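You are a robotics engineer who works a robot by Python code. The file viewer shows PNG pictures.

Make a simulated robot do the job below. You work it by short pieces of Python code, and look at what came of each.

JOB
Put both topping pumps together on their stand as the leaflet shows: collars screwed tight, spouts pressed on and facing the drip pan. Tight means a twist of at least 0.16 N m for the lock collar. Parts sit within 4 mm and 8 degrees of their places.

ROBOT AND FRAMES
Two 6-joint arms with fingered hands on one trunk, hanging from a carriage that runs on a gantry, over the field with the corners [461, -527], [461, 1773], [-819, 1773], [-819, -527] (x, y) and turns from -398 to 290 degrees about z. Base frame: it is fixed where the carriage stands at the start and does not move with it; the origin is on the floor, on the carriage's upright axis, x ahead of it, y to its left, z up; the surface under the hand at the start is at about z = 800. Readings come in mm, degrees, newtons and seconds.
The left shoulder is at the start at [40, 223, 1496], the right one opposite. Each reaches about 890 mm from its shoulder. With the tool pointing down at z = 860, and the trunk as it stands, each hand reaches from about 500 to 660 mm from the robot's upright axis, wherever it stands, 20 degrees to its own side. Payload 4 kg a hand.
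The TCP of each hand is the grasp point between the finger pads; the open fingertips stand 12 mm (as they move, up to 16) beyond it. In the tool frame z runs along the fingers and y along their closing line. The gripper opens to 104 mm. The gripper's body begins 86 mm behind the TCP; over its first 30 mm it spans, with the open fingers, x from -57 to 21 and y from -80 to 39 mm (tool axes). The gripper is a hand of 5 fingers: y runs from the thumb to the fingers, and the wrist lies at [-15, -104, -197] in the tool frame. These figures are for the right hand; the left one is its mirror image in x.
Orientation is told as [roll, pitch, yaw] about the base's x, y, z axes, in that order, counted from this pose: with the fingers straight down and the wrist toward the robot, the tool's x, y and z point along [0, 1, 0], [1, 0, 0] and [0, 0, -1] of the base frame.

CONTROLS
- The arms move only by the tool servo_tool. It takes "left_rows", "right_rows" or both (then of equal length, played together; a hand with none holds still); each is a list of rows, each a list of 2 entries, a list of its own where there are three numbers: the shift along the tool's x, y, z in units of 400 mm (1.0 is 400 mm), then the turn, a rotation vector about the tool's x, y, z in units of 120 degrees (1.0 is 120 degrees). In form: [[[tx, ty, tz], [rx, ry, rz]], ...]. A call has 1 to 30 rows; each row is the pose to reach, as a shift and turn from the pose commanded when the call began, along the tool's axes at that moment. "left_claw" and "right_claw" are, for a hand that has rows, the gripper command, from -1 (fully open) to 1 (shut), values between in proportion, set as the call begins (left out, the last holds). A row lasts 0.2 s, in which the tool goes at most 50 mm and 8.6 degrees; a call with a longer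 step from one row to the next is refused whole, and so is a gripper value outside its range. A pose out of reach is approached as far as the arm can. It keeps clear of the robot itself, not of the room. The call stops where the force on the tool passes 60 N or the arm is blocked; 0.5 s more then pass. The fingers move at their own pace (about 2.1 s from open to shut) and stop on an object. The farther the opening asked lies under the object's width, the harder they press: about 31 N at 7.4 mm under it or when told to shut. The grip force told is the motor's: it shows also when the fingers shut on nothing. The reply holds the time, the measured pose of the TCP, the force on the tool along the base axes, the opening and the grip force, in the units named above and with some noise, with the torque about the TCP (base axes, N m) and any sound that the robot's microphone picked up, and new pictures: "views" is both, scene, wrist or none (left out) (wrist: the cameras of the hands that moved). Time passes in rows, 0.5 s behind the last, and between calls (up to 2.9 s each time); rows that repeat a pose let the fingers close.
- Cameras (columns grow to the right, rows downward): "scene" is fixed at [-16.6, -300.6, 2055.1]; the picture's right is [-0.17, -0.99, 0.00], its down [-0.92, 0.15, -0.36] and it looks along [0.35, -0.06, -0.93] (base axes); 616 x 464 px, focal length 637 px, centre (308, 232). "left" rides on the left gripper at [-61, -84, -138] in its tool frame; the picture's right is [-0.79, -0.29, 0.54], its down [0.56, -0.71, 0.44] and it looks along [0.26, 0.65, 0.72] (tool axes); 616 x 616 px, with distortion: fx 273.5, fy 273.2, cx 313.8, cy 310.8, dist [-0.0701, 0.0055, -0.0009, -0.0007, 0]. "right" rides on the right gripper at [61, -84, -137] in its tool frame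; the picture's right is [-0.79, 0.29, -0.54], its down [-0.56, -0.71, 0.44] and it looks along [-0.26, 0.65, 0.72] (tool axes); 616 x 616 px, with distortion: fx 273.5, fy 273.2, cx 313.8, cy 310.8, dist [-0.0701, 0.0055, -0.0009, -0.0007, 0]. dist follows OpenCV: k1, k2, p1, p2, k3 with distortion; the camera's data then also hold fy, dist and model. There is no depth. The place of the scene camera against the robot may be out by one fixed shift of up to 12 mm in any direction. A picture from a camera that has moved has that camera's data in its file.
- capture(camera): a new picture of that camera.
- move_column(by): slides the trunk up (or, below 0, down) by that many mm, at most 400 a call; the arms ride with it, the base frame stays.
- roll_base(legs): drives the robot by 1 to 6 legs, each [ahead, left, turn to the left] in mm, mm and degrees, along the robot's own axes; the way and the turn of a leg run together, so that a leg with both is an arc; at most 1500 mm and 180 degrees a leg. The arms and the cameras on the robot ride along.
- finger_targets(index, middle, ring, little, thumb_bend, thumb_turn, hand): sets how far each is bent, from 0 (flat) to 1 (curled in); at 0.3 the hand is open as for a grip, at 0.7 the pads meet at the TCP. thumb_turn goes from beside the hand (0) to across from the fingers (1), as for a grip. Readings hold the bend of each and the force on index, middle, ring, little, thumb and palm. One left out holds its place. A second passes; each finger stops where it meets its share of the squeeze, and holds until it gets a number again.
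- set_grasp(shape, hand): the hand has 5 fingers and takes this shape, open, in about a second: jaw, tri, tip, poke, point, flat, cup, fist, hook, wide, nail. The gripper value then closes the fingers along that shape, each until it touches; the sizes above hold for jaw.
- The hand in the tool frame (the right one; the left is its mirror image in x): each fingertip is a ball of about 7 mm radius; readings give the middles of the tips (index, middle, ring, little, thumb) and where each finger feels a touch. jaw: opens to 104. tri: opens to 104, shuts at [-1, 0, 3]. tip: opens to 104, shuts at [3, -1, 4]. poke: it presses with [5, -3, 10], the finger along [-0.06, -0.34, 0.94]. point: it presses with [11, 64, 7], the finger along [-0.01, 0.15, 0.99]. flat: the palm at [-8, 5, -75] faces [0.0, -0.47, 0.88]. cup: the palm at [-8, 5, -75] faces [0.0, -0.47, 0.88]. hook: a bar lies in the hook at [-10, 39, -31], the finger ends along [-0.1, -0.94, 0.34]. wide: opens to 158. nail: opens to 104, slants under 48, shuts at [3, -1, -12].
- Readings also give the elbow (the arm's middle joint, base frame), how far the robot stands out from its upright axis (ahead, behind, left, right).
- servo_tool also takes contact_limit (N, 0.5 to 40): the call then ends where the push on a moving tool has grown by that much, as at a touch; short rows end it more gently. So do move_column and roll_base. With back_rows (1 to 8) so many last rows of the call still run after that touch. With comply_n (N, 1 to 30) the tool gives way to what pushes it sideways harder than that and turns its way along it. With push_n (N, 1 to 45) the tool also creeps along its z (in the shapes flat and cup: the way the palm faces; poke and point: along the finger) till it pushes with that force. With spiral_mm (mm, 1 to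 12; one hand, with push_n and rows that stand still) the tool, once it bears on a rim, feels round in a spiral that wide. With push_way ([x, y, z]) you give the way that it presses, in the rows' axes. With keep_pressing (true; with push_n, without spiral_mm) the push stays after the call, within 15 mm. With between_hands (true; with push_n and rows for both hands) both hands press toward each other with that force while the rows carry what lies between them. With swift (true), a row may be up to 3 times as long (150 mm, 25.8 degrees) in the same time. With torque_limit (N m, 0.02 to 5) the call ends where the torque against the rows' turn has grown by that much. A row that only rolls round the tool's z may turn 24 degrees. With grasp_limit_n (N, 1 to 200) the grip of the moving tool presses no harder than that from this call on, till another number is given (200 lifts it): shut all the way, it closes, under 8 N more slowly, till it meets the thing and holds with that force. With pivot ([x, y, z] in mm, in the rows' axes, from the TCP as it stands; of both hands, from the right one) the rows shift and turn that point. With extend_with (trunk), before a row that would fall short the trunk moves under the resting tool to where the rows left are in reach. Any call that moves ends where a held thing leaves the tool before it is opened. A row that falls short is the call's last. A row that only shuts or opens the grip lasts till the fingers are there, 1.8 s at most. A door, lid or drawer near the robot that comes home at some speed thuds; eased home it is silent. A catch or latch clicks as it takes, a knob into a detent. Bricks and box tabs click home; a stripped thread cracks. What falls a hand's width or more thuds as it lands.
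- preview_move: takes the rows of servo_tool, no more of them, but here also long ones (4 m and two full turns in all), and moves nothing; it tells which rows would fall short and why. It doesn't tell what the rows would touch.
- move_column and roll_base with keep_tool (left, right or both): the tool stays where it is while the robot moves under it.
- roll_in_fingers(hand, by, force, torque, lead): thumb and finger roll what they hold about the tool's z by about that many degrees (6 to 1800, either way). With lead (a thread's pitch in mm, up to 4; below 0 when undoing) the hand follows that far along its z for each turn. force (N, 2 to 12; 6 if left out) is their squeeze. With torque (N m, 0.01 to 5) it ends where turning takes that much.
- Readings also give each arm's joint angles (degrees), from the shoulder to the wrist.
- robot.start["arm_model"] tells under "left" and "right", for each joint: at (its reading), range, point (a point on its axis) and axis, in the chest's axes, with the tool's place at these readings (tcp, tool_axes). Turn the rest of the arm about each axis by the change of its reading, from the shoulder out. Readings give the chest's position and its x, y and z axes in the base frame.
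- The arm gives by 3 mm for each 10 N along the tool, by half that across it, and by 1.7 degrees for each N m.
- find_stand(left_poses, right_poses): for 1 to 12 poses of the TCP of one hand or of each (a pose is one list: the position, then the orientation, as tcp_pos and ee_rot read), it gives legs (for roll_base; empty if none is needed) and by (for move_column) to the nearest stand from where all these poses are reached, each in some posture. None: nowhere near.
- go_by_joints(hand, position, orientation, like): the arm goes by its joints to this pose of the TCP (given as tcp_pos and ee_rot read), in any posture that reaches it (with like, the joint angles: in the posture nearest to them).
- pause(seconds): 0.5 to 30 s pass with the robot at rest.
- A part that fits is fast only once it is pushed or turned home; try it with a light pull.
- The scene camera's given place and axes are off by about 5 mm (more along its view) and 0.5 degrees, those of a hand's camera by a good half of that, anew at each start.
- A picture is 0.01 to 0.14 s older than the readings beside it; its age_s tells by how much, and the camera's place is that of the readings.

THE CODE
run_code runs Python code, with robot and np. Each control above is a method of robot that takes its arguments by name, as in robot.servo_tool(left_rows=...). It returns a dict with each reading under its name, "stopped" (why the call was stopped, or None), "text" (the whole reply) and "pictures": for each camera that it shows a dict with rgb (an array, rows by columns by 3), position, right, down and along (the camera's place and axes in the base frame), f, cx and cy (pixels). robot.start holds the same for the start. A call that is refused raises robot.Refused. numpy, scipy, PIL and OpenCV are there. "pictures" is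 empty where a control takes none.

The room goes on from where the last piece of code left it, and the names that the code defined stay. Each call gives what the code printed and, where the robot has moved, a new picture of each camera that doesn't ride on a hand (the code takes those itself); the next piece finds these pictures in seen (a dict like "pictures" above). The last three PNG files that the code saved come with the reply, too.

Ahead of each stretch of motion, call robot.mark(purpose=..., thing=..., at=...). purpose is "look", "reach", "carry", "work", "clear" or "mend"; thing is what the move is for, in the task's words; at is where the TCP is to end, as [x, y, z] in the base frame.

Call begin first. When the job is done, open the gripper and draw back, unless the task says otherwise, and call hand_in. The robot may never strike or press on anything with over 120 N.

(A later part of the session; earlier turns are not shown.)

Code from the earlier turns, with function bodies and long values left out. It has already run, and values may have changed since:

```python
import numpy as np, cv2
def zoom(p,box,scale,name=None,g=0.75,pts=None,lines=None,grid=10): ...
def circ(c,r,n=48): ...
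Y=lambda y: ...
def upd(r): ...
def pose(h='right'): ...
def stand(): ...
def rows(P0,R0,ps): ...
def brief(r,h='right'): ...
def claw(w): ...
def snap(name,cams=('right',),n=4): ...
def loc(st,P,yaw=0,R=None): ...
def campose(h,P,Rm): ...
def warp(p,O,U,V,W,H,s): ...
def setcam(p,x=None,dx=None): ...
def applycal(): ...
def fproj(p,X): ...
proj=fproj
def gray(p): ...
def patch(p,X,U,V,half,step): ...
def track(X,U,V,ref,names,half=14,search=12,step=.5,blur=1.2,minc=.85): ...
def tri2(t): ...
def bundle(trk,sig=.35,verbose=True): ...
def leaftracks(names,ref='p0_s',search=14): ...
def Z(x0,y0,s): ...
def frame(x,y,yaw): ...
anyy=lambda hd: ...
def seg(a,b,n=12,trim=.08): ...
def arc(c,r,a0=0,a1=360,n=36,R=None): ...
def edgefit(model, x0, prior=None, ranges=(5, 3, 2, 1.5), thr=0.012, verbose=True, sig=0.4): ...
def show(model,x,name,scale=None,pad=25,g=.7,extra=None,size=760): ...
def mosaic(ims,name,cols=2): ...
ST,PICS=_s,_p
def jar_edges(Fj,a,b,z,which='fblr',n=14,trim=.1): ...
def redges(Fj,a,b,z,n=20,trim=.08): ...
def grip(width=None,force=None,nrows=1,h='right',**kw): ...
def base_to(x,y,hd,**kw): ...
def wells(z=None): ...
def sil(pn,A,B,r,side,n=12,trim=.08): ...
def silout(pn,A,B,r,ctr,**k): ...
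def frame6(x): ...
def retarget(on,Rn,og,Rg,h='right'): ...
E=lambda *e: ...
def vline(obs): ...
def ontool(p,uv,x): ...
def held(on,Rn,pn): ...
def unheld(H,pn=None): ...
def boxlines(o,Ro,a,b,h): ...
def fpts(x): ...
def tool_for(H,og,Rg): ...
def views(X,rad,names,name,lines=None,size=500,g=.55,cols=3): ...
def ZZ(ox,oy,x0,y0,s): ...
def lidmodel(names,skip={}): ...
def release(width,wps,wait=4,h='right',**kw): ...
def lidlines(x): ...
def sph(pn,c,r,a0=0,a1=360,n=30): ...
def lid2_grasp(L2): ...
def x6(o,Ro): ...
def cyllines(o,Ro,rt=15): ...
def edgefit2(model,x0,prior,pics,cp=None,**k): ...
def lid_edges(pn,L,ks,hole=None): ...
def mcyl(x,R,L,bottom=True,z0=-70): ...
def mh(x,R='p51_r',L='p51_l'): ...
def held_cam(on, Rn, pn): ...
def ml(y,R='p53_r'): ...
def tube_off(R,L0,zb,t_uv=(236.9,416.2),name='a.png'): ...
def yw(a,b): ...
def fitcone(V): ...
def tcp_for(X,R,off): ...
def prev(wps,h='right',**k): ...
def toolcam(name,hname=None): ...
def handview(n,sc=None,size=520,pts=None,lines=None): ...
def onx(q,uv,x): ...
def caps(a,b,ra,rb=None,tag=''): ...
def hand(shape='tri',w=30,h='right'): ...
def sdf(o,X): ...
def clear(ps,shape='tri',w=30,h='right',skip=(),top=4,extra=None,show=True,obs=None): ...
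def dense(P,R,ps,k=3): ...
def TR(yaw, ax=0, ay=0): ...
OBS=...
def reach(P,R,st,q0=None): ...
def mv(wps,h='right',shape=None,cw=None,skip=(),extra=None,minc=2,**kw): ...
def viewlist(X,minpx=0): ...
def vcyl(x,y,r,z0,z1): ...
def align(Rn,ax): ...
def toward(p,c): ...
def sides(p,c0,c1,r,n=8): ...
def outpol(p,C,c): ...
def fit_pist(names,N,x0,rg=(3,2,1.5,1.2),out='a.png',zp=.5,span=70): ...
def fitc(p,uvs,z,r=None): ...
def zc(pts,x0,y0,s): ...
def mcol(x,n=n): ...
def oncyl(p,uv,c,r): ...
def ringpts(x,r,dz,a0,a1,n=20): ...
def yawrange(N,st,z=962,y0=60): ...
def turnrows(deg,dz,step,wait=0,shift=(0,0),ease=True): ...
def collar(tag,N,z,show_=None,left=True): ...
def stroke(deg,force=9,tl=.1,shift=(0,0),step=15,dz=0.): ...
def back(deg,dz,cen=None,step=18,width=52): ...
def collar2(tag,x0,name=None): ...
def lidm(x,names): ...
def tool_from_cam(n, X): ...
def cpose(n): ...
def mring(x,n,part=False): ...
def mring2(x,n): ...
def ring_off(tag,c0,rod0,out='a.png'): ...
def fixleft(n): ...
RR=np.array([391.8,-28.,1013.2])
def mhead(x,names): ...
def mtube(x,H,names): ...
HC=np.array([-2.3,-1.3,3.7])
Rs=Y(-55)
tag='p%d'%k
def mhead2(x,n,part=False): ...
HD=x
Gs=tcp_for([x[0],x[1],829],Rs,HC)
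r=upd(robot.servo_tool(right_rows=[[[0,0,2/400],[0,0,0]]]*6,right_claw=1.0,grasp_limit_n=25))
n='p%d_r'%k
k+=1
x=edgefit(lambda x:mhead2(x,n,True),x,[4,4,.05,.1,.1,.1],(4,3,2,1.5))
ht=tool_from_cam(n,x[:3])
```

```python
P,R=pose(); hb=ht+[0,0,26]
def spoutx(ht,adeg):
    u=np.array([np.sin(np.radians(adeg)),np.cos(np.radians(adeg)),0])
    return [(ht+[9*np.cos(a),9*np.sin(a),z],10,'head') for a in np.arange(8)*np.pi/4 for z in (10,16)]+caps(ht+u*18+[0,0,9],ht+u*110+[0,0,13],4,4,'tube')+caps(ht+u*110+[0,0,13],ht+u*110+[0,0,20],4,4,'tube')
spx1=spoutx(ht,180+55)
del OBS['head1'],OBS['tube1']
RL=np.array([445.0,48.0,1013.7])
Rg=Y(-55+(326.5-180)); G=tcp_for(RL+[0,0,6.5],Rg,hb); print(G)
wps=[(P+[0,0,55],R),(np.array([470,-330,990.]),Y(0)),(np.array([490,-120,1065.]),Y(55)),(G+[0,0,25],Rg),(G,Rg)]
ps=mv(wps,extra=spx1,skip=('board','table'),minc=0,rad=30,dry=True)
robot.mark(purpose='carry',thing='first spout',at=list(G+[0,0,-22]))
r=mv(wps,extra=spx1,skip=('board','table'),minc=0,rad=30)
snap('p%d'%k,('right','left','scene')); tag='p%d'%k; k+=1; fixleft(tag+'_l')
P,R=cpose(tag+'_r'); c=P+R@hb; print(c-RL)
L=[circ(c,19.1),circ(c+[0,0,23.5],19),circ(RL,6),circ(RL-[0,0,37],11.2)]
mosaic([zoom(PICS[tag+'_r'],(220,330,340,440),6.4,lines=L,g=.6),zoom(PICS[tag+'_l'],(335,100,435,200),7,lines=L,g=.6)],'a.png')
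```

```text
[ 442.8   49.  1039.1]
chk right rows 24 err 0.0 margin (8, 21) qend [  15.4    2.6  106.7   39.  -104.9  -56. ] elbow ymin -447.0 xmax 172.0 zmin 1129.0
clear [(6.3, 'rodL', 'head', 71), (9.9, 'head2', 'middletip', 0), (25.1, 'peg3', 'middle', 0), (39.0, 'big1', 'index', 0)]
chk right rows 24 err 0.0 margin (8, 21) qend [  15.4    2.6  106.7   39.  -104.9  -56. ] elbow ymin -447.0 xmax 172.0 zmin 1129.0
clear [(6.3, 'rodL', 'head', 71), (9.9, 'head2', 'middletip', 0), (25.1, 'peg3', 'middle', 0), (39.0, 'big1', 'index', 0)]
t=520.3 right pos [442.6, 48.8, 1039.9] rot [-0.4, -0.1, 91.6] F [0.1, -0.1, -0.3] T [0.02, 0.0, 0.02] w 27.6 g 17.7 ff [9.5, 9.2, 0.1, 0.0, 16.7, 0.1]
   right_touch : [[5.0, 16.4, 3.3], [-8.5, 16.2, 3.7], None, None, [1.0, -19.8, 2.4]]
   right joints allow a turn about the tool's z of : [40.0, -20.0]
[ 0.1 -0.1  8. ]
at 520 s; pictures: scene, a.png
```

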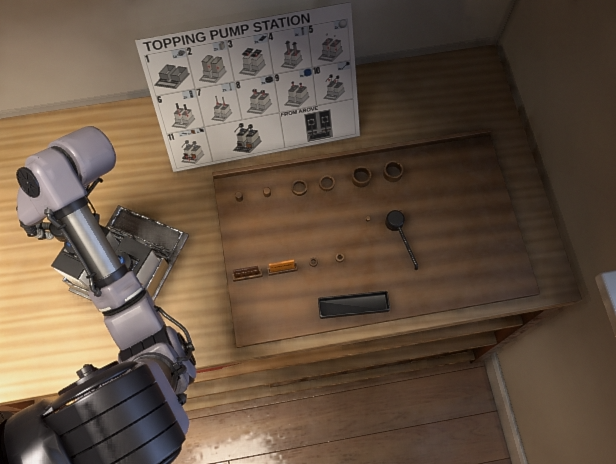

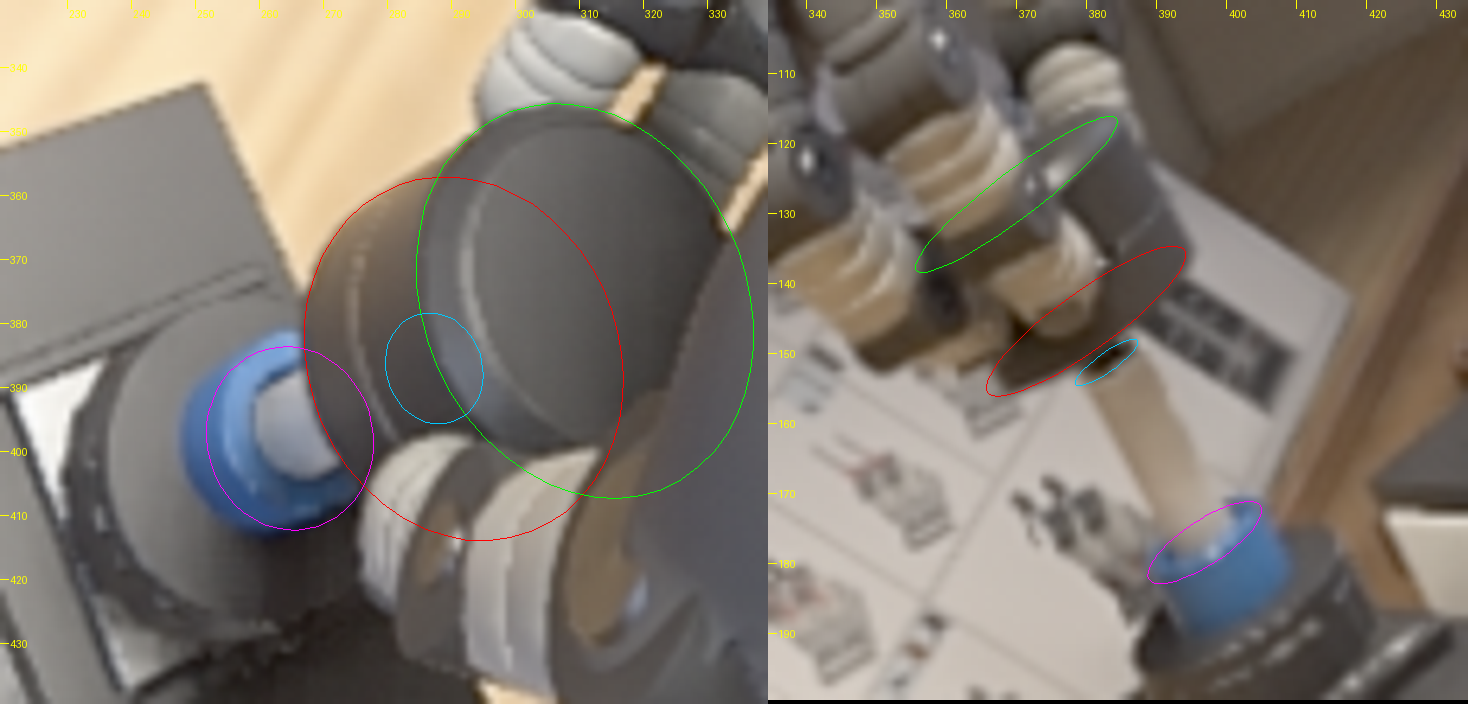

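```python
def ringonrod(x,n,z=976.4):
    p=PICS[n]; c=np.array([x[0],x[1],z]); a=toward(p,c)
    return [(n,arc(c,11.15,a-100,a+100,24),0),(n,arc(c-[0,0,12.1],11.15,a-75,a+75,18),0)]
def rod_rel(tagref,R0):
    # rod top relative to the ring, from a picture pair in which both show
    nr,nl=tagref+'_r',tagref+'_l'
    def m(x):
        t=np.array([x[2],x[3],R0[2]]); b=np.array([x[4],x[5],978.]); M=[]
        for n in (nr,nl): M+=ringonrod(x,n)+[(n,s,0) for s in sides(PICS[n],b+(t-b)*.15,t-[0,0,2],6.05,10)]
        return M+[(nr,arc(t-[0,0,.5],5.9,toward(PICS[nr],t)+90,toward(PICS[nr],t)+270,14),0)]
    x=edgefit(m,np.r_[R0[:2],R0[:2],R0[:2]],[3]*6,(3,2,1.5)); show(m,x,'c.png',pad=10,size=500); return x
fixleft('p140_l'); xl=rod_rel('p140',RL); print('rod top - ring',xl[2:4]-xl[:2],'base',xl[4:6]-xl[:2])
def head_off(tag,c0,ring0,rel,out='a.png'):
    nr,nl=tag+'_r',tag+'_l'; pr,pl=PICS[nr],PICS[nl]
    xr=edgefit(lambda x:ringonrod(x,nr),ring0,[4,4],(5,3,2,1.5))
    xh=edgefit(lambda x:mhead2(np.r_[x,19,19.15,15.8],nr,True),c0+[0,0,26],[3,3,.05],(3,2,1.5))
    d_r=xh[:2]-(xr+rel)
    def ml(x):
        c=np.array(x[:3]); a=toward(pl,c); s=sides(pl,c,c+[0,0,22],19.1,8)
        return [(nl,arc(c,19.1,a-75,a+75,24),0),(nl,s[0] if proj(pl,s[0])[:,0].mean()>proj(pl,s[1])[:,0].mean() else s[1],0)]
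    v=(c0-pl['position'])[:2]; v/=np.linalg.norm(v); w=np.array([-v[1],v[0]])
    yl=edgefit(lambda y:ml(np.r_[c0[:2]+w*y[0],c0[2]+y[1]]),[0,0],[3,3],(3,2,1.5))
    mrod=lambda y:[(nl,s,0) for s in sides(pl,np.r_[ring0+w*y[1],982],np.r_[ring0+w*y[0],1013.7]-[0,0,4],6.05,10)]
    yr=edgefit(mrod,[0,0],[3,3],(3,2,1.5))
    dl=(c0[:2]+w*yl[0]-(ring0+w*yr[0]))@w
    vr=(c0-pr['position'])[:2]; vr/=np.linalg.norm(vr); wr=np.array([-vr[1],vr[0]])
    A=np.array([wr/.3,vr/.8,w/.4]); b=np.array([d_r@wr/.3,d_r@vr/.8,dl/.4]); d=np.linalg.lstsq(A,b,rcond=None)[0]
    print('right cam',d_r,'left cam',round(dl,2),'along',w,'-> head-rod',d,'bottom z',c0[2]+yl[1])
    show(lambda x:ringonrod(xr,nr)+mhead2(np.r_[xh,19,19.15,15.8],nr,True)+ml(np.r_[c0[:2]+w*yl[0],c0[2]+yl[1]])+mrod(yr),0,out,pad=12,size=700)
    return d
relL=xl[2:4]-xl[:2]
d=head_off(tag,c,xl[:2],relL)
```

```text
fit [444.09  49.23 443.09  49.24 443.76  48.73] sd [0.07 0.07 0.11 0.09 0.27 0.17] n 124 med 0.13 inl 0.83
rod top - ring [-1.  0.] base [-0.3 -0.5]
fit [445.55  50.46] sd [0.08 0.08] n 40 med 0.13 inl 0.97
fit [ 444.97   47.64 1047.7 ] sd [0.05 0.07 0.05] n 50 med 0.13 inl 1.00
fit [-1.01 -0.4 ] sd [0.16 0.13] n 29 med 0.16 inl 0.79
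fit [-1.03  1.28] sd [0.29 0.37] n 18 med 0.48 inl 0.83
right cam [ 0.4 -2.8] left cam 0.25 along [0.9 0.5] -> head-rod [ 1.1 -2. ] bottom z 1021.2968163361253
at 520 s; pictures: c.png, a.png
```

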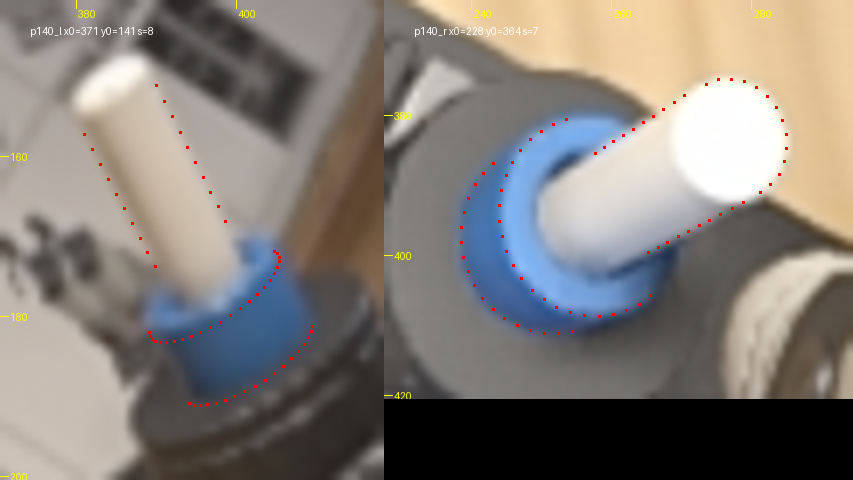

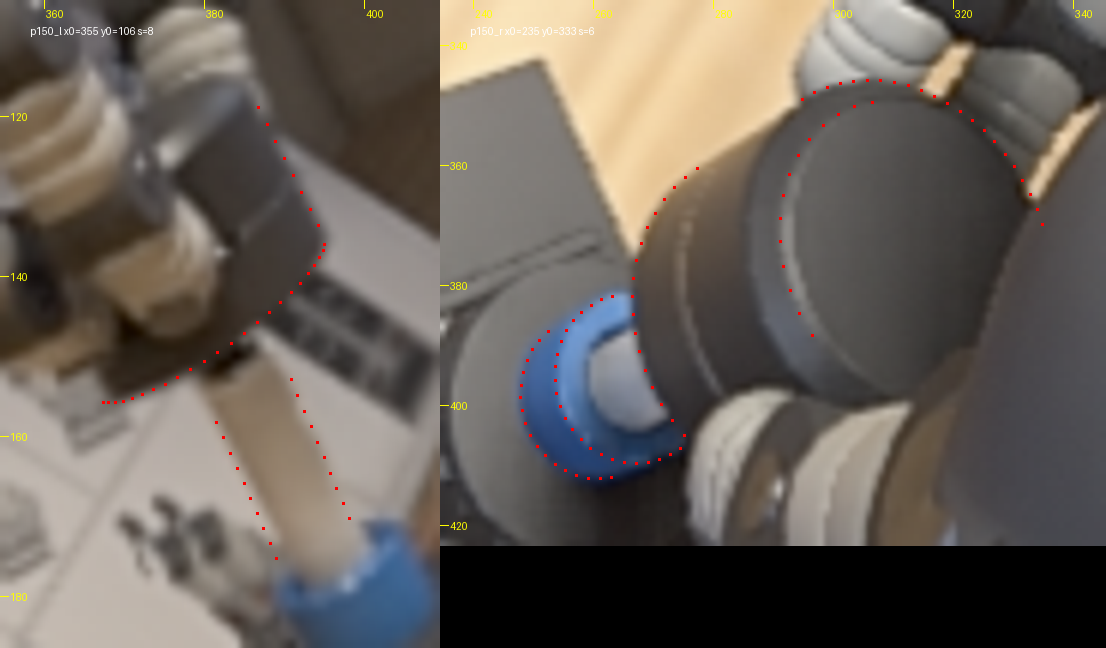

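```python
P,R=pose()
r=upd(robot.servo_tool(right_rows=rows(P,R,[(P+[-.7,1.3,-3],R),(P+[-1.1,2,-5.3],R)]))); brief(r)
snap('p%d'%k,('right','left')); tag='p%d'%k; k+=1; fixleft(tag+'_l')
P,R=cpose(tag+'_r'); c=P+R@hb
d=head_off(tag,c,xl[:2],relL)
u=np.array([np.cos(np.radians(-33)),np.sin(np.radians(-33)),0])
zoom(PICS[tag+'_r'],(200,280,616,616),2.4,'b.png',lines=[seg(c+u*20+[0,0,17],c+u*108+[0,0,12.8]),seg([579.9,6.6,811],[487.5,-134.3,811])],grid=20)
```

```text
t=521.0 right pos [440.8, 50.9, 1035.2] rot [-0.4, -0.1, 91.5] F [0.3, 0.2, 0.1] T [-0.02, -0.02, -0.02] w 27.6 g 17.4 ff [9.5, 9.3, 0.1, 0.0, 16.7, 0.0]
   right_touch : [[4.4, 17.9, 3.6], [-8.0, 16.4, 3.8], None, None, [1.1, -20.3, 2.9]]
   right joints allow a turn about the tool's z of : [40.0, -20.0]
fit [444.75  51.15] sd [0.08 0.08] n 37 med 0.13 inl 0.97
fit [ 443.38   50.67 1043.06] sd [0.06 0.07 0.05] n 51 med 0.14 inl 1.00
fit [-1.15 -0.22] sd [0.14 0.12] n 31 med 0.24 inl 0.97
fit [-1.44  0.38] sd [0.32 0.31] n 20 med 0.39 inl 0.70
right cam [-0.4 -0.5] left cam 0.66 along [0.9 0.5] -> head-rod [0.3 0.3] bottom z 1016.8415663514285
at 521 s; pictures: scene, a.png, b.png
```

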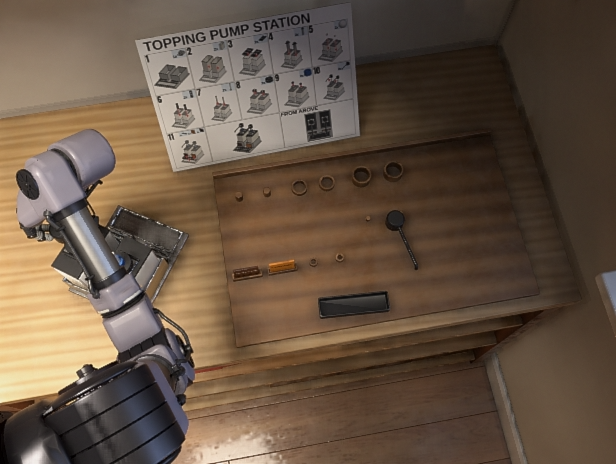

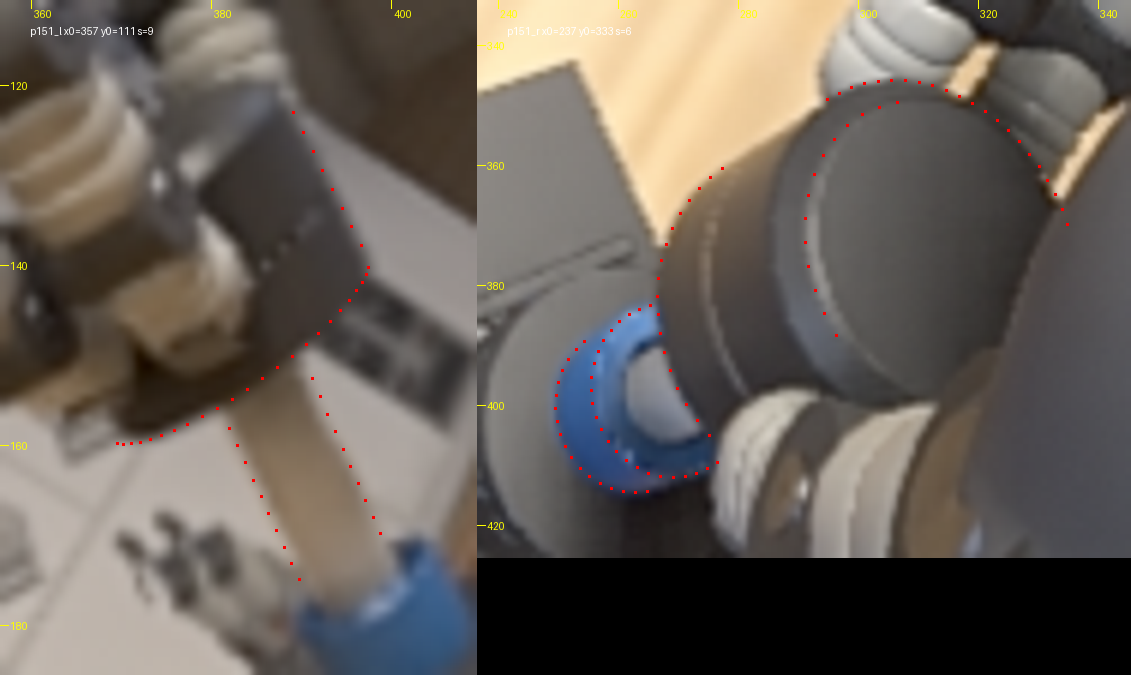

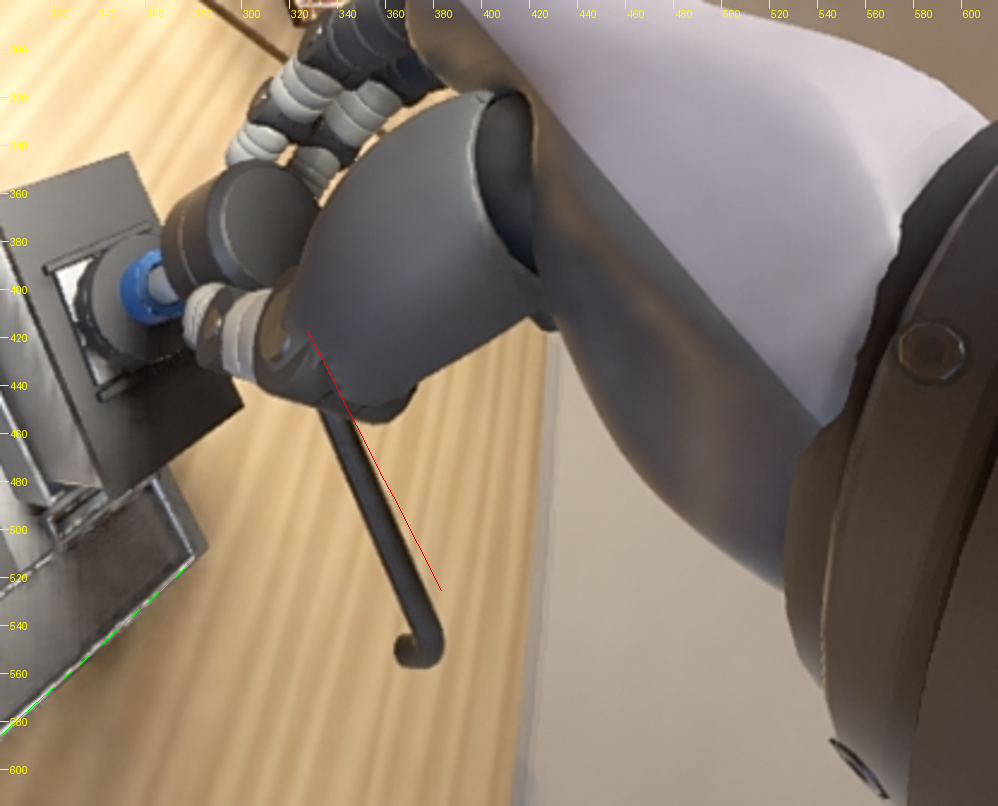

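```python
def tubefit(n,cb,a0,pr=None):
    def m(x):
        u=np.array([np.cos(np.radians(x[0])),np.sin(np.radians(x[0])),0]); a=cb+u*25+[0,0,16.9]; b=cb+u*88+[0,0,13.4+x[1]]
        return [(n,s,0) for s in sides(PICS[n],a+(b-a)*.3,b+(b-a)*.2,3.5,14)]
    x=edgefit(m,[a0,0],[6,.05],(9,5,3,2)); return x,m
x0,m0=tubefit('p149_r',np.r_[x[:2],812.6],180)
x1,m1=tubefit(tag+'_r',c,-36); show(m1,x1,'a.png',size=500)
zoom(PICS[tag+'_l'],(260,90,440,230),5,'b.png',g=.6,lines=[seg(c+u*20+[0,0,17],c+u*108+[0,0,12.8])])
```

```text
fit [175.46   0.  ] sd [0.12 0.05] n 11 med 0.82 inl 0.36
fit [-38.05   0.  ] sd [0.05 0.05] n 27 med 0.13 inl 1.00
at 521 s; pictures: a.png, b.png
```

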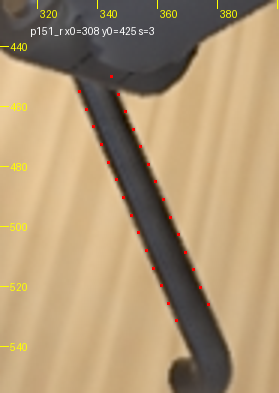

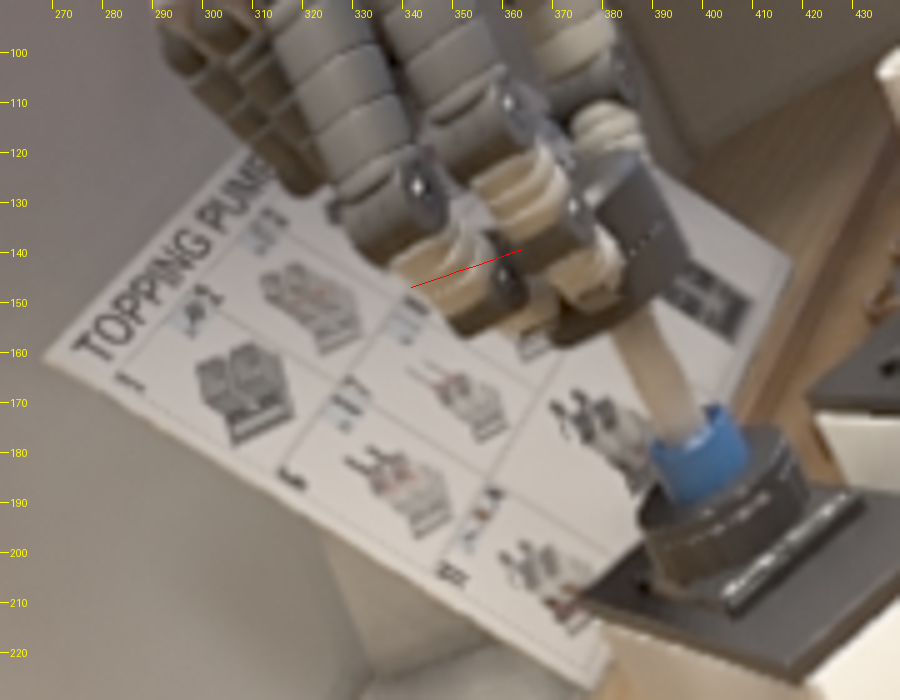

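```python
P,R=pose(); z0=cpose(tag+'_r')[0][2]
robot.mark(purpose='work',thing='first spout',at=list(P+[0,0,-18]))
ps=[(P+[-.1,-.1,-z],R) for z in (2,4,6,8,10,12,14,16,18,20,22,24)]
r=upd(robot.servo_tool(right_rows=rows(P,R,ps),contact_limit=5)); brief(r)
snap('p%d'%k,('right','left')); tag='p%d'%k; k+=1; fixleft(tag+'_l')
P,R=cpose(tag+'_r'); c=P+R@hb; print(P,'head bottom',c)
mosaic([zoom(PICS[tag+'_r'],(220,330,340,440),6.4,g=.6),zoom(PICS[tag+'_l'],(335,100,435,200),7,g=.6,lines=[circ(c,19.1)])],'a.png')
```

```text
t=522.7 right pos [442.1, 50.4, 1029.4] rot [-0.4, -0.1, 91.5] F [0.3, -0.3, 0.6] T [0.0, 0.01, 0.01] w 26.6 g 24.9 ff [12.1, 12.4, 0.1, 0.0, 22.2, 0.1]
   STOPPED: stopped in row 6 (right hand): the force on the tool changed by as much as was asked; the commanded pose now lies on the row's line, as far along as the tool got
   right_touch : [[5.0, 16.0, 3.6], [-8.0, 15.3, 3.8], None, None, [-0.3, -20.6, 2.8]]
   right joints allow a turn about the tool's z of : [40.0, -20.0]
   stopped in row 6 (right hand) : the force on the tool changed by as much as was asked; the commanded pose now lies on the row's line, as far along as the tool got
[ 441.6   50.2 1027.9] head bottom [ 443.9   49.2 1009.1]
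at 523 s; pictures: scene, a.png
```

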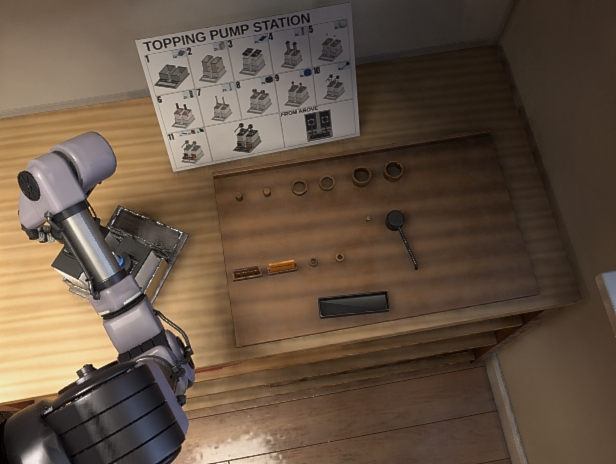

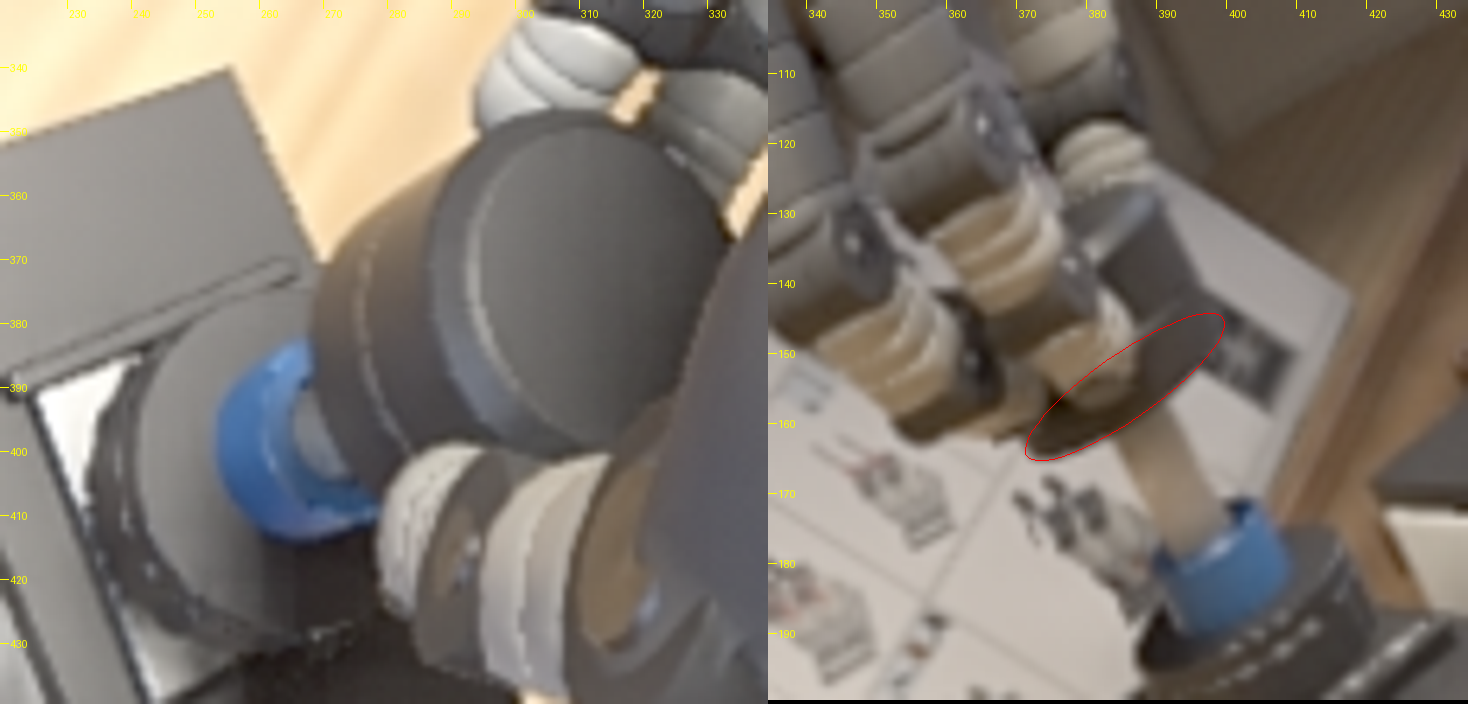

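```python
P,R=pose(); pv=[float(hb[0]),float(hb[1]),0.]
a=-4.6/120
rw=[[[0,0,0],[0,0,a/2]],[[0,0,0],[0,0,a]]]+[[[0,0,z/400],[0,0,a]] for z in np.arange(1.5,22,1.5)]
r=upd(robot.servo_tool(right_rows=rw,pivot=pv,contact_limit=18,grasp_limit_n=31)); brief(r)
snap('p%d'%k,('right','left')); tag='p%d'%k; k+=1; fixleft(tag+'_l')
P,R=cpose(tag+'_r'); c=P+R@hb; print(P,'head bottom',c)
mosaic([zoom(PICS[tag+'_r'],(220,330,340,440),6.4,g=.6),zoom(PICS[tag+'_l'],(335,100,435,200),7,g=.6,lines=[circ(c,19.1)])],'a.png')
```

```text
t=526.0 right pos [442.1, 52.5, 1021.9] rot [-0.6, -0.1, 96.0] F [-0.7, -0.4, 2.6] T [-0.03, -0.01, -0.01] w 24.8 g 31.1 ff [16.4, 16.0, 0.0, 0.1, 30.4, 0.0]
   STOPPED: stopped in row 14 (right hand): the force on the tool changed by as much as was asked; the commanded pose now lies on the row's line, as far along as the tool got
   right_touch : [[4.6, 16.9, 4.0], [-8.4, 16.5, 3.1], None, None, [0.6, -18.6, 3.5]]
   right joints allow a turn about the tool's z of : [50.0, -20.0]
   heard : snap
   stopped in row 14 (right hand) : the force on the tool changed by as much as was asked; the commanded pose now lies on the row's line, as far along as the tool got
[ 442.9   51.1 1022.1] head bottom [ 445.4   50.4 1003.2]
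at 526 s; pictures: scene, a.png
```

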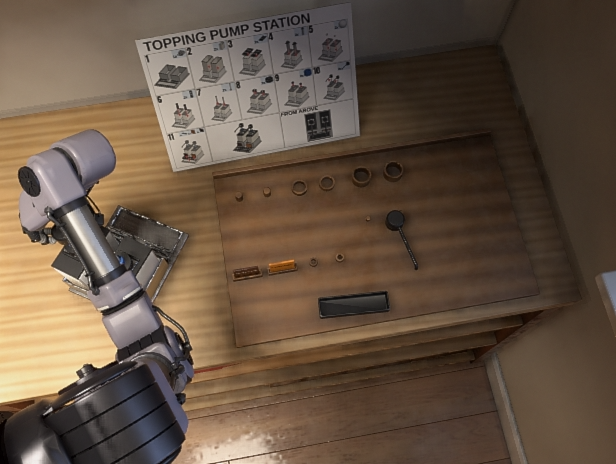

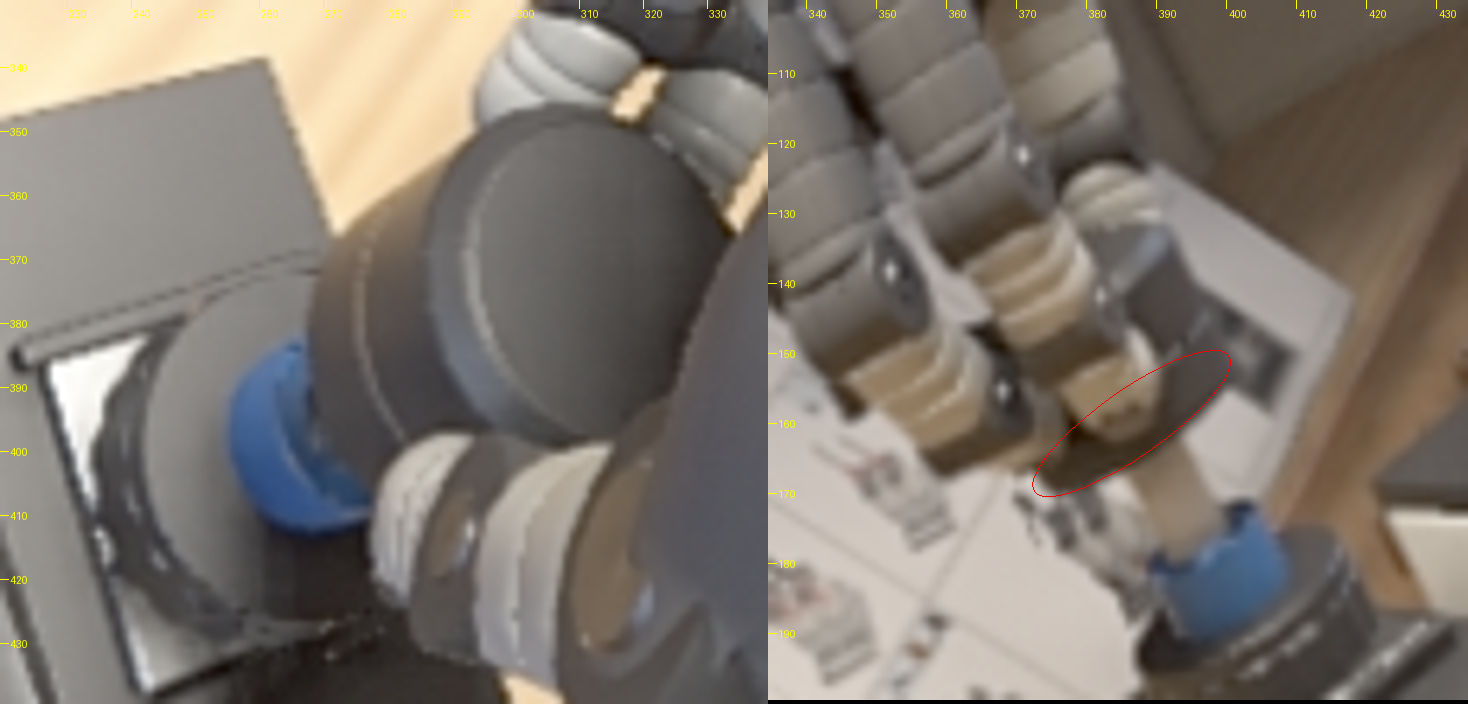

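```python
x1,m1=tubefit(tag+'_r',c,-34); show(m1,x1,'c.png',size=400)
if abs(x1[0]+33)<2.5:
    P,R=pose()
    robot.mark(purpose='clear',thing='first spout',at=list(P+[0,0,48]))
    r=release(54,[(P+[0,0,48],R)],wait=4,v=30)
    snap('p%d'%k,('right','left')); tag='p%d'%k; k+=1; fixleft(tag+'_l')
    zoom(PICS[tag+'_r'],(160,300,460,616),3,'a.png',grid=20); zoom(PICS[tag+'_l'],(320,100,480,230),6,'b.png',g=.6)
```

```text
fit [-31.21   0.  ] sd [0.05 0.05] n 28 med 0.25 inl 1.00
chk right rows 8 err 0.0 margin (4, 7) qend [  18.2    2.5  109.    41.4 -110.7  -56.2] elbow ymin -107.0 xmax 179.0 zmin 1129.0
t=529.0 right pos [440.0, 49.6, 1069.8] rot [-0.3, -0.3, 95.9] F [-0.3, -0.1, -0.4] T [0.0, 0.0, 0.01] w 53.6 g 0.0 ff [0.0, 0.1, 0.1, 0.0, 0.1, 0.1]
   right joints allow a turn about the tool's z of : [50.0, -10.0]
at 529 s; pictures: scene, c.png, a.png, b.png
```

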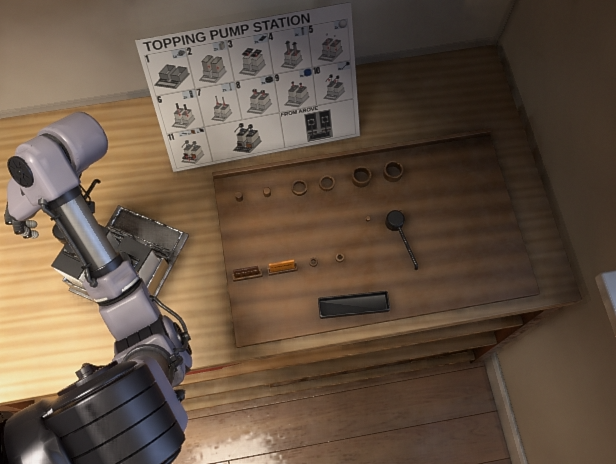

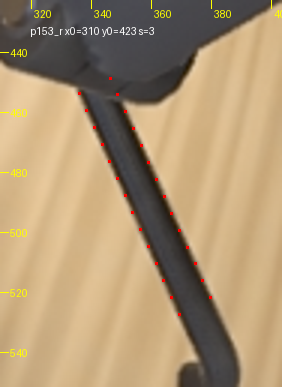

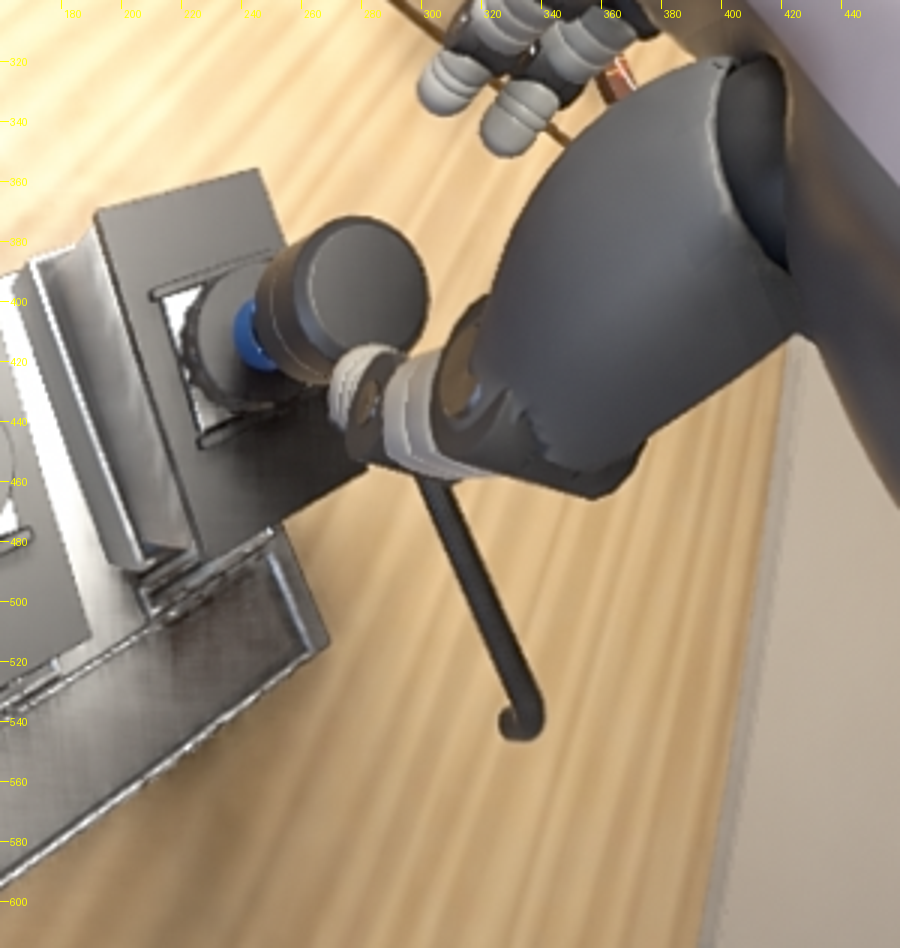

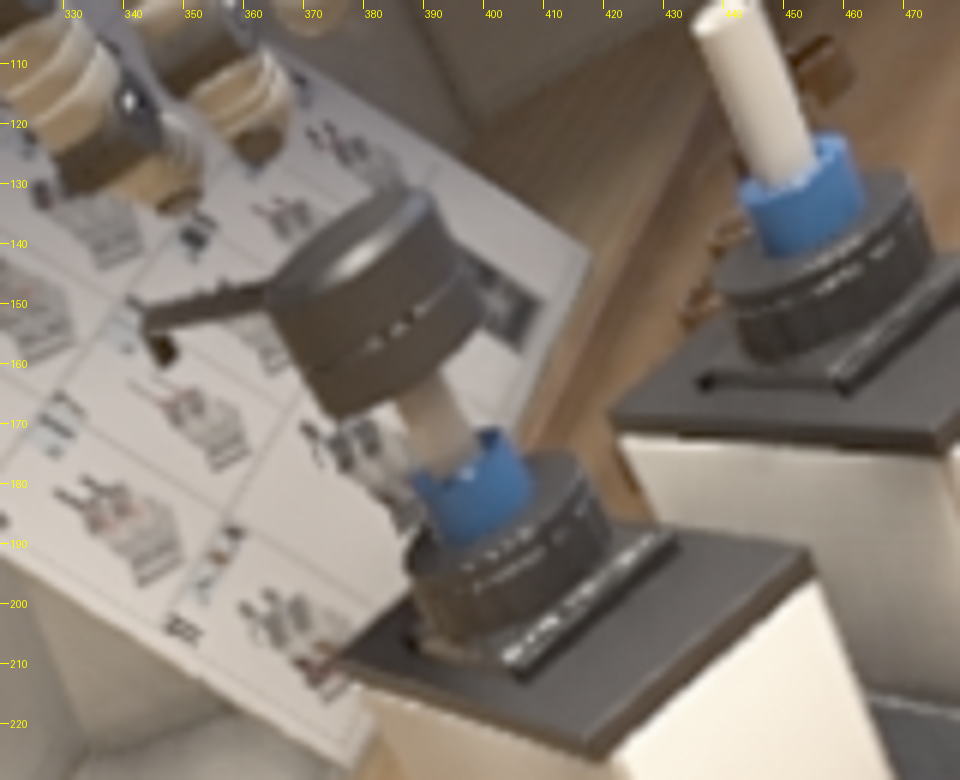

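```python
def spoutfit(names,x0,out='a.png'):
    def m(x):
        M=[]; c=np.array(x[:3]); u=np.array([np.cos(np.radians(x[3])),np.sin(np.radians(x[3])),0])
        for n in names:
            p=PICS[n]; a=toward(p,c)
            M+=[(n,arc(c+[0,0,23.5],19,a+120,a+240,18),0)]
            if not n.endswith('_s'): M+=[(n,arc(c,19.15,a-75,a+75,20),0)]
            M+=[(n,s,0) for s in sides(p,c+u*45+[0,0,15.8],c+u*98+[0,0,12.9],3.4,12)]
        return M
    x=edgefit(m,x0,[3,3,3,6],(5,3,2,1.5)); show(m,x,out,size=600,pad=12); return x
SL=spoutfit([tag+'_r',tag+'_l'],[445,49,1003.5,-32])
OBS['headL']=('cyl',SL[0],SL[1],19.2,1003,1030); uL=np.array([np.cos(np.radians(SL[3])),np.sin(np.radians(SL[3])),0])
OBS['tubeL']=('cap',SL[:3]+uL*18+[0,0,17],SL[:3]+uL*110+[0,0,12],4); OBS['tipL']=('cap',SL[:3]+uL*110+[0,0,12],SL[:3]+uL*110+[0,0,4],4)
Rs=Y(-82); Gs=tcp_for([438.2,-564.9,828.5],Rs,HC)
robot.mark(purpose='reach',thing='second spout',at=list(Gs))
r=mv([(np.array([455,-110,1065.]),Y(50)),(np.array([445,-340,985.]),Y(-25)),(Gs+[-5,35,90],Y(-78)),(Gs+[0,0,42],Rs)],width=49,cw=54)
snap('p%d'%k,('right','left')); tag='p%d'%k; k+=1; fixleft(tag+'_l'); n=tag+'_r'
x=edgefit(lambda x:mhead2(x,n),[438.2,-564.9,838.6,19,19.15,15.8],[3,3,.05,.1,.1,.1],(4,3,2,1.5)); HD=x
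show(lambda x:mhead2(x,n),x,'b.png',pad=60,extra=[circ([457,-579,822],5),circ([455.7,-511.9,822],5)])
```

```text
fit [ 446.     46.41 1005.44  -32.34] sd [0.11 0.09 0.09 0.08] n 105 med 0.24 inl 0.85
chk right rows 27 err 0.0 margin (6, 0) qend [ -1.9  43.   51.3   7.9 -57.   95.6] elbow ymin -432.0 xmax 174.0 zmin 1130.0
clear [(27.1, 'headL', 'indextip', 7), (28.2, 'head2', 'thumbtip', 80), (31.1, 'tubeL', 'middletip', 6), (39.1, 'peg3', 'indextip', 80)]
t=534.9 right pos [441.6, -564.0, 874.7] rot [0.1, -0.2, -82.1] F [-0.9, 0.3, -0.1] T [0.0, 0.01, 0.01] w 49.3 g 0.0 ff [0.0, 0.0, 0.0, 0.0, 0.1, 0.1]
   right joints allow a turn about the tool's z of : [30.0, -60.0]
fit [ 437.12 -564.32  838.6    19.06   19.2    15.76] sd [0.09 0.1  0.05 0.07 0.08 0.08] n 52 med 0.22 inl 0.92
at 535 s; pictures: scene, a.png, b.png
```

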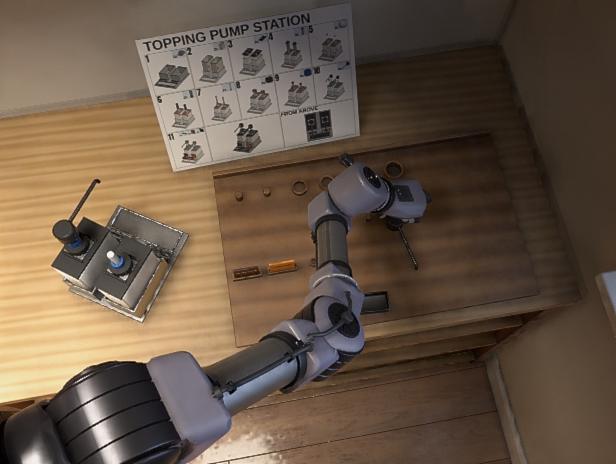

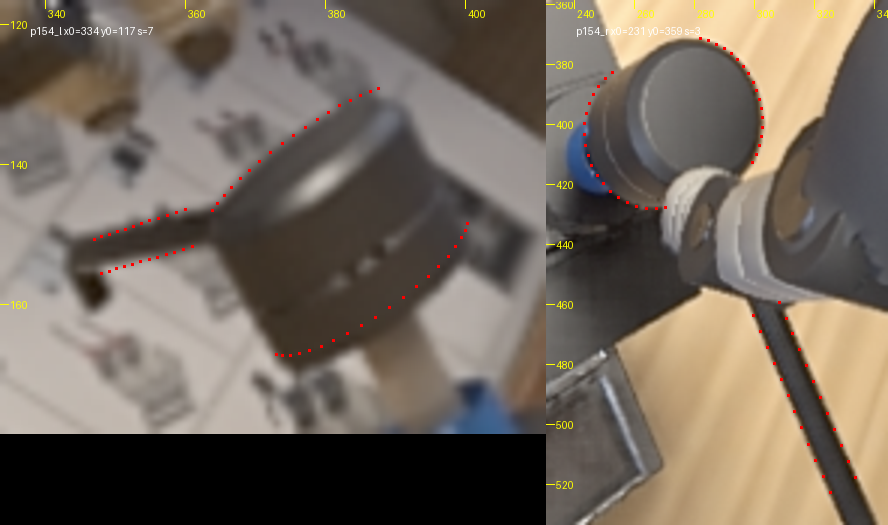

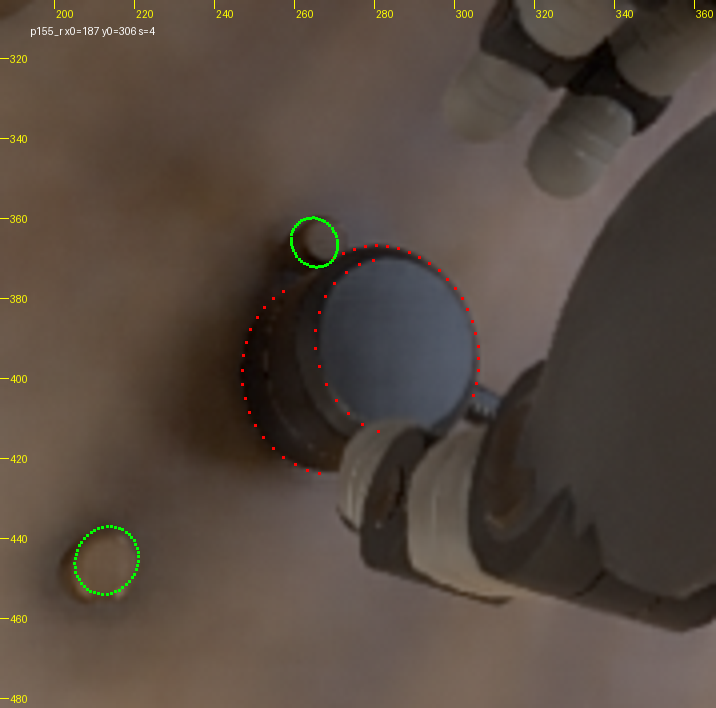

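```python
import inspect
print(OBS)
print(HD, x, RR, HC)
print(pose())
```

```text
{'table': ('box', 530, 0, 660, 2000, 0, 700, 801.5), 'board': ('box', 421, -512, 378, 622, 0, 800, 812.5), 'lip': ('box', 615, -512, 10, 620, 0, 800, 826), 'cup1': ('cyl', 550.9, -381.4, 16, 812, 822), 'cup2': ('cyl', 550.6, -441.4, 16, 812, 822), 'peg1': ('cyl', 549.8, -251.5, 8, 812, 830.5), 'peg2': ('cyl', 550.2, -311, 8, 812, 830.5), 'labB': ('box', 378, -240, 12, 62, 0, 812, 850), 'labO': ('box', 380, -315, 12, 62, 0, 812, 850), 'head2': ('cyl', 438.2, -564.9, 18.6, 812, 838.6), 'pan': ('box', 271, -449, 38, 133, 0, 812, 825), 'jarL': ('box', 444.2, 50.3, 110, 58, -33, 812, 940), 'jarR': ('box', 392.4, -25.9, 110, 58, -33, 812, 940), 'neckL': ('cyl', 444.2, 50.3, 21.3, 940, 964.5), 'neckR': ('cyl', 392.4, -26.5, 21.3, 940, 964.5), 'wells': ('box', 417.9, 10.8, 118, 160, -33, 802, 864), 'plate': ('box', 452, -11, 205, 169, -33, 800, 814), 'leaflet': ('obb', array([ 729., -321.,  930.]), array([[ 0.5,  0. , -0.9],
       [ 0. ,  1. ,  0. ],
       [ 0.9,  0. ,  0.5]]), array([152., 212.,   2.])), 'wall': ('box', 910, 0, 100, 3000, 0, 0, 2500), 'rwall': ('box', 400, -967, 2000, 100, 0, 0, 2500), 'rodL': ('cyl', 445.3, 47.8, 7, 950, 1014), 'rodR': ('cyl', 391.8, -27.3, 7, 950, 1014), 'big1': ('cyl', 548, -516, 20.5, 812, 838), 'big2': ('cyl', 548, -585, 20.5, 812, 838), 'tube2': ('cap', [420, -568, 829.5], [330, -584.5, 825], 4), 'peg3': ('cyl', 457, -579, 6, 812, 826), 'ringL': ('cyl', 445.3, 47.8, 11.2, 950, 976.5), 'ringR': ('cyl', 391.8, -27.3, 11.2, 950, 976.5), 'headL': ('cyl', np.float64(445.9964934576618), np.float64(46.41462168359839), 19.2, 1003, 1030), 'tubeL': ('cap', array([ 461.2,   36.8, 1022.4]), array([ 538.9,  -12.4, 1017.4]), 4), 'tipL': ('cap', array([ 538.9,  -12.4,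 1017.4]), array([ 538.9,  -12.4, 1009.4]), 4)}
[ 437.1 -564.3  838.6   19.1   19.2   15.8] [ 437.1 -564.3  838.6   19.1   19.2   15.8] [ 391.8  -28.  1013.2] [-2.3 -1.3  3.7]
(array([ 441.6, -564. ,  874.7]), array([[ 1. ,  0.1,  0. ],
       [ 0.1, -1. , -0. ],
       [ 0. ,  0. , -1. ]]))
at 535 s; pictures: none, as the robot has not moved
```

```python
HD=np.array(HD); Rs=Y(-82)
OBS['head2']=('cyl',HD[0],HD[1],19.1,812,838.6)
Gs=tcp_for([HD[0],HD[1],829],Rs,HC); print(Gs)
robot.mark(purpose='reach',thing='second spout',at=[float(v) for v in Gs])
r=mv([(Gs+[0,0,20],Rs),(Gs,Rs)],v=18,rad=8,minc=0)
n='p%d'%k; snap(n,('right',)); k+=1; n+='_r'
xx=edgefit(lambda x:mhead2(x,n,True),HD,[4,4,.05,.1,.1,.1],(4,3,2,1.5)); print(xx, tool_from_cam(n,xx[:3]))
show(lambda x:mhead2(x,n,True),xx,'a.png',pad=40,size=800)
```

```text
[ 439.6 -565.3  832.7]
chk right rows 4 err 0.0 margin (12, 3) qend [  8.5  37.9  32.    0.7 -45.9  93.6] elbow ymin -343.0 xmax 183.0 zmin 1189.0
clear [(4.1, 'head2', 'thumbtip', 8), (4.4, 'peg3', 'indextip', 11), (9.0, 'board', 'indextip', 11), (20.0, 'table', 'indextip', 11)]
t=536.0 right pos [439.5, -564.7, 832.9] rot [0.1, -0.1, -82.0] F [-0.1, 0.2, -0.3] T [-0.06, 0.01, -0.05] w 49.3 g 0.1 ff [0.1, 0.0, 0.1, 0.0, 0.0, 0.0]
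   right joints allow a turn about the tool's z of : [10.0, -50.0]
fit [ 436.26 -562.82  838.6    18.98   19.25   15.69] sd [0.08 0.09 0.05 0.08 0.08 0.08] n 51 med 0.15 inl 0.94
[ 436.3 -562.8  838.6   19.    19.2   15.7] [-2.7 -1.6 -6.1]
at 536 s; pictures: scene, a.png
```

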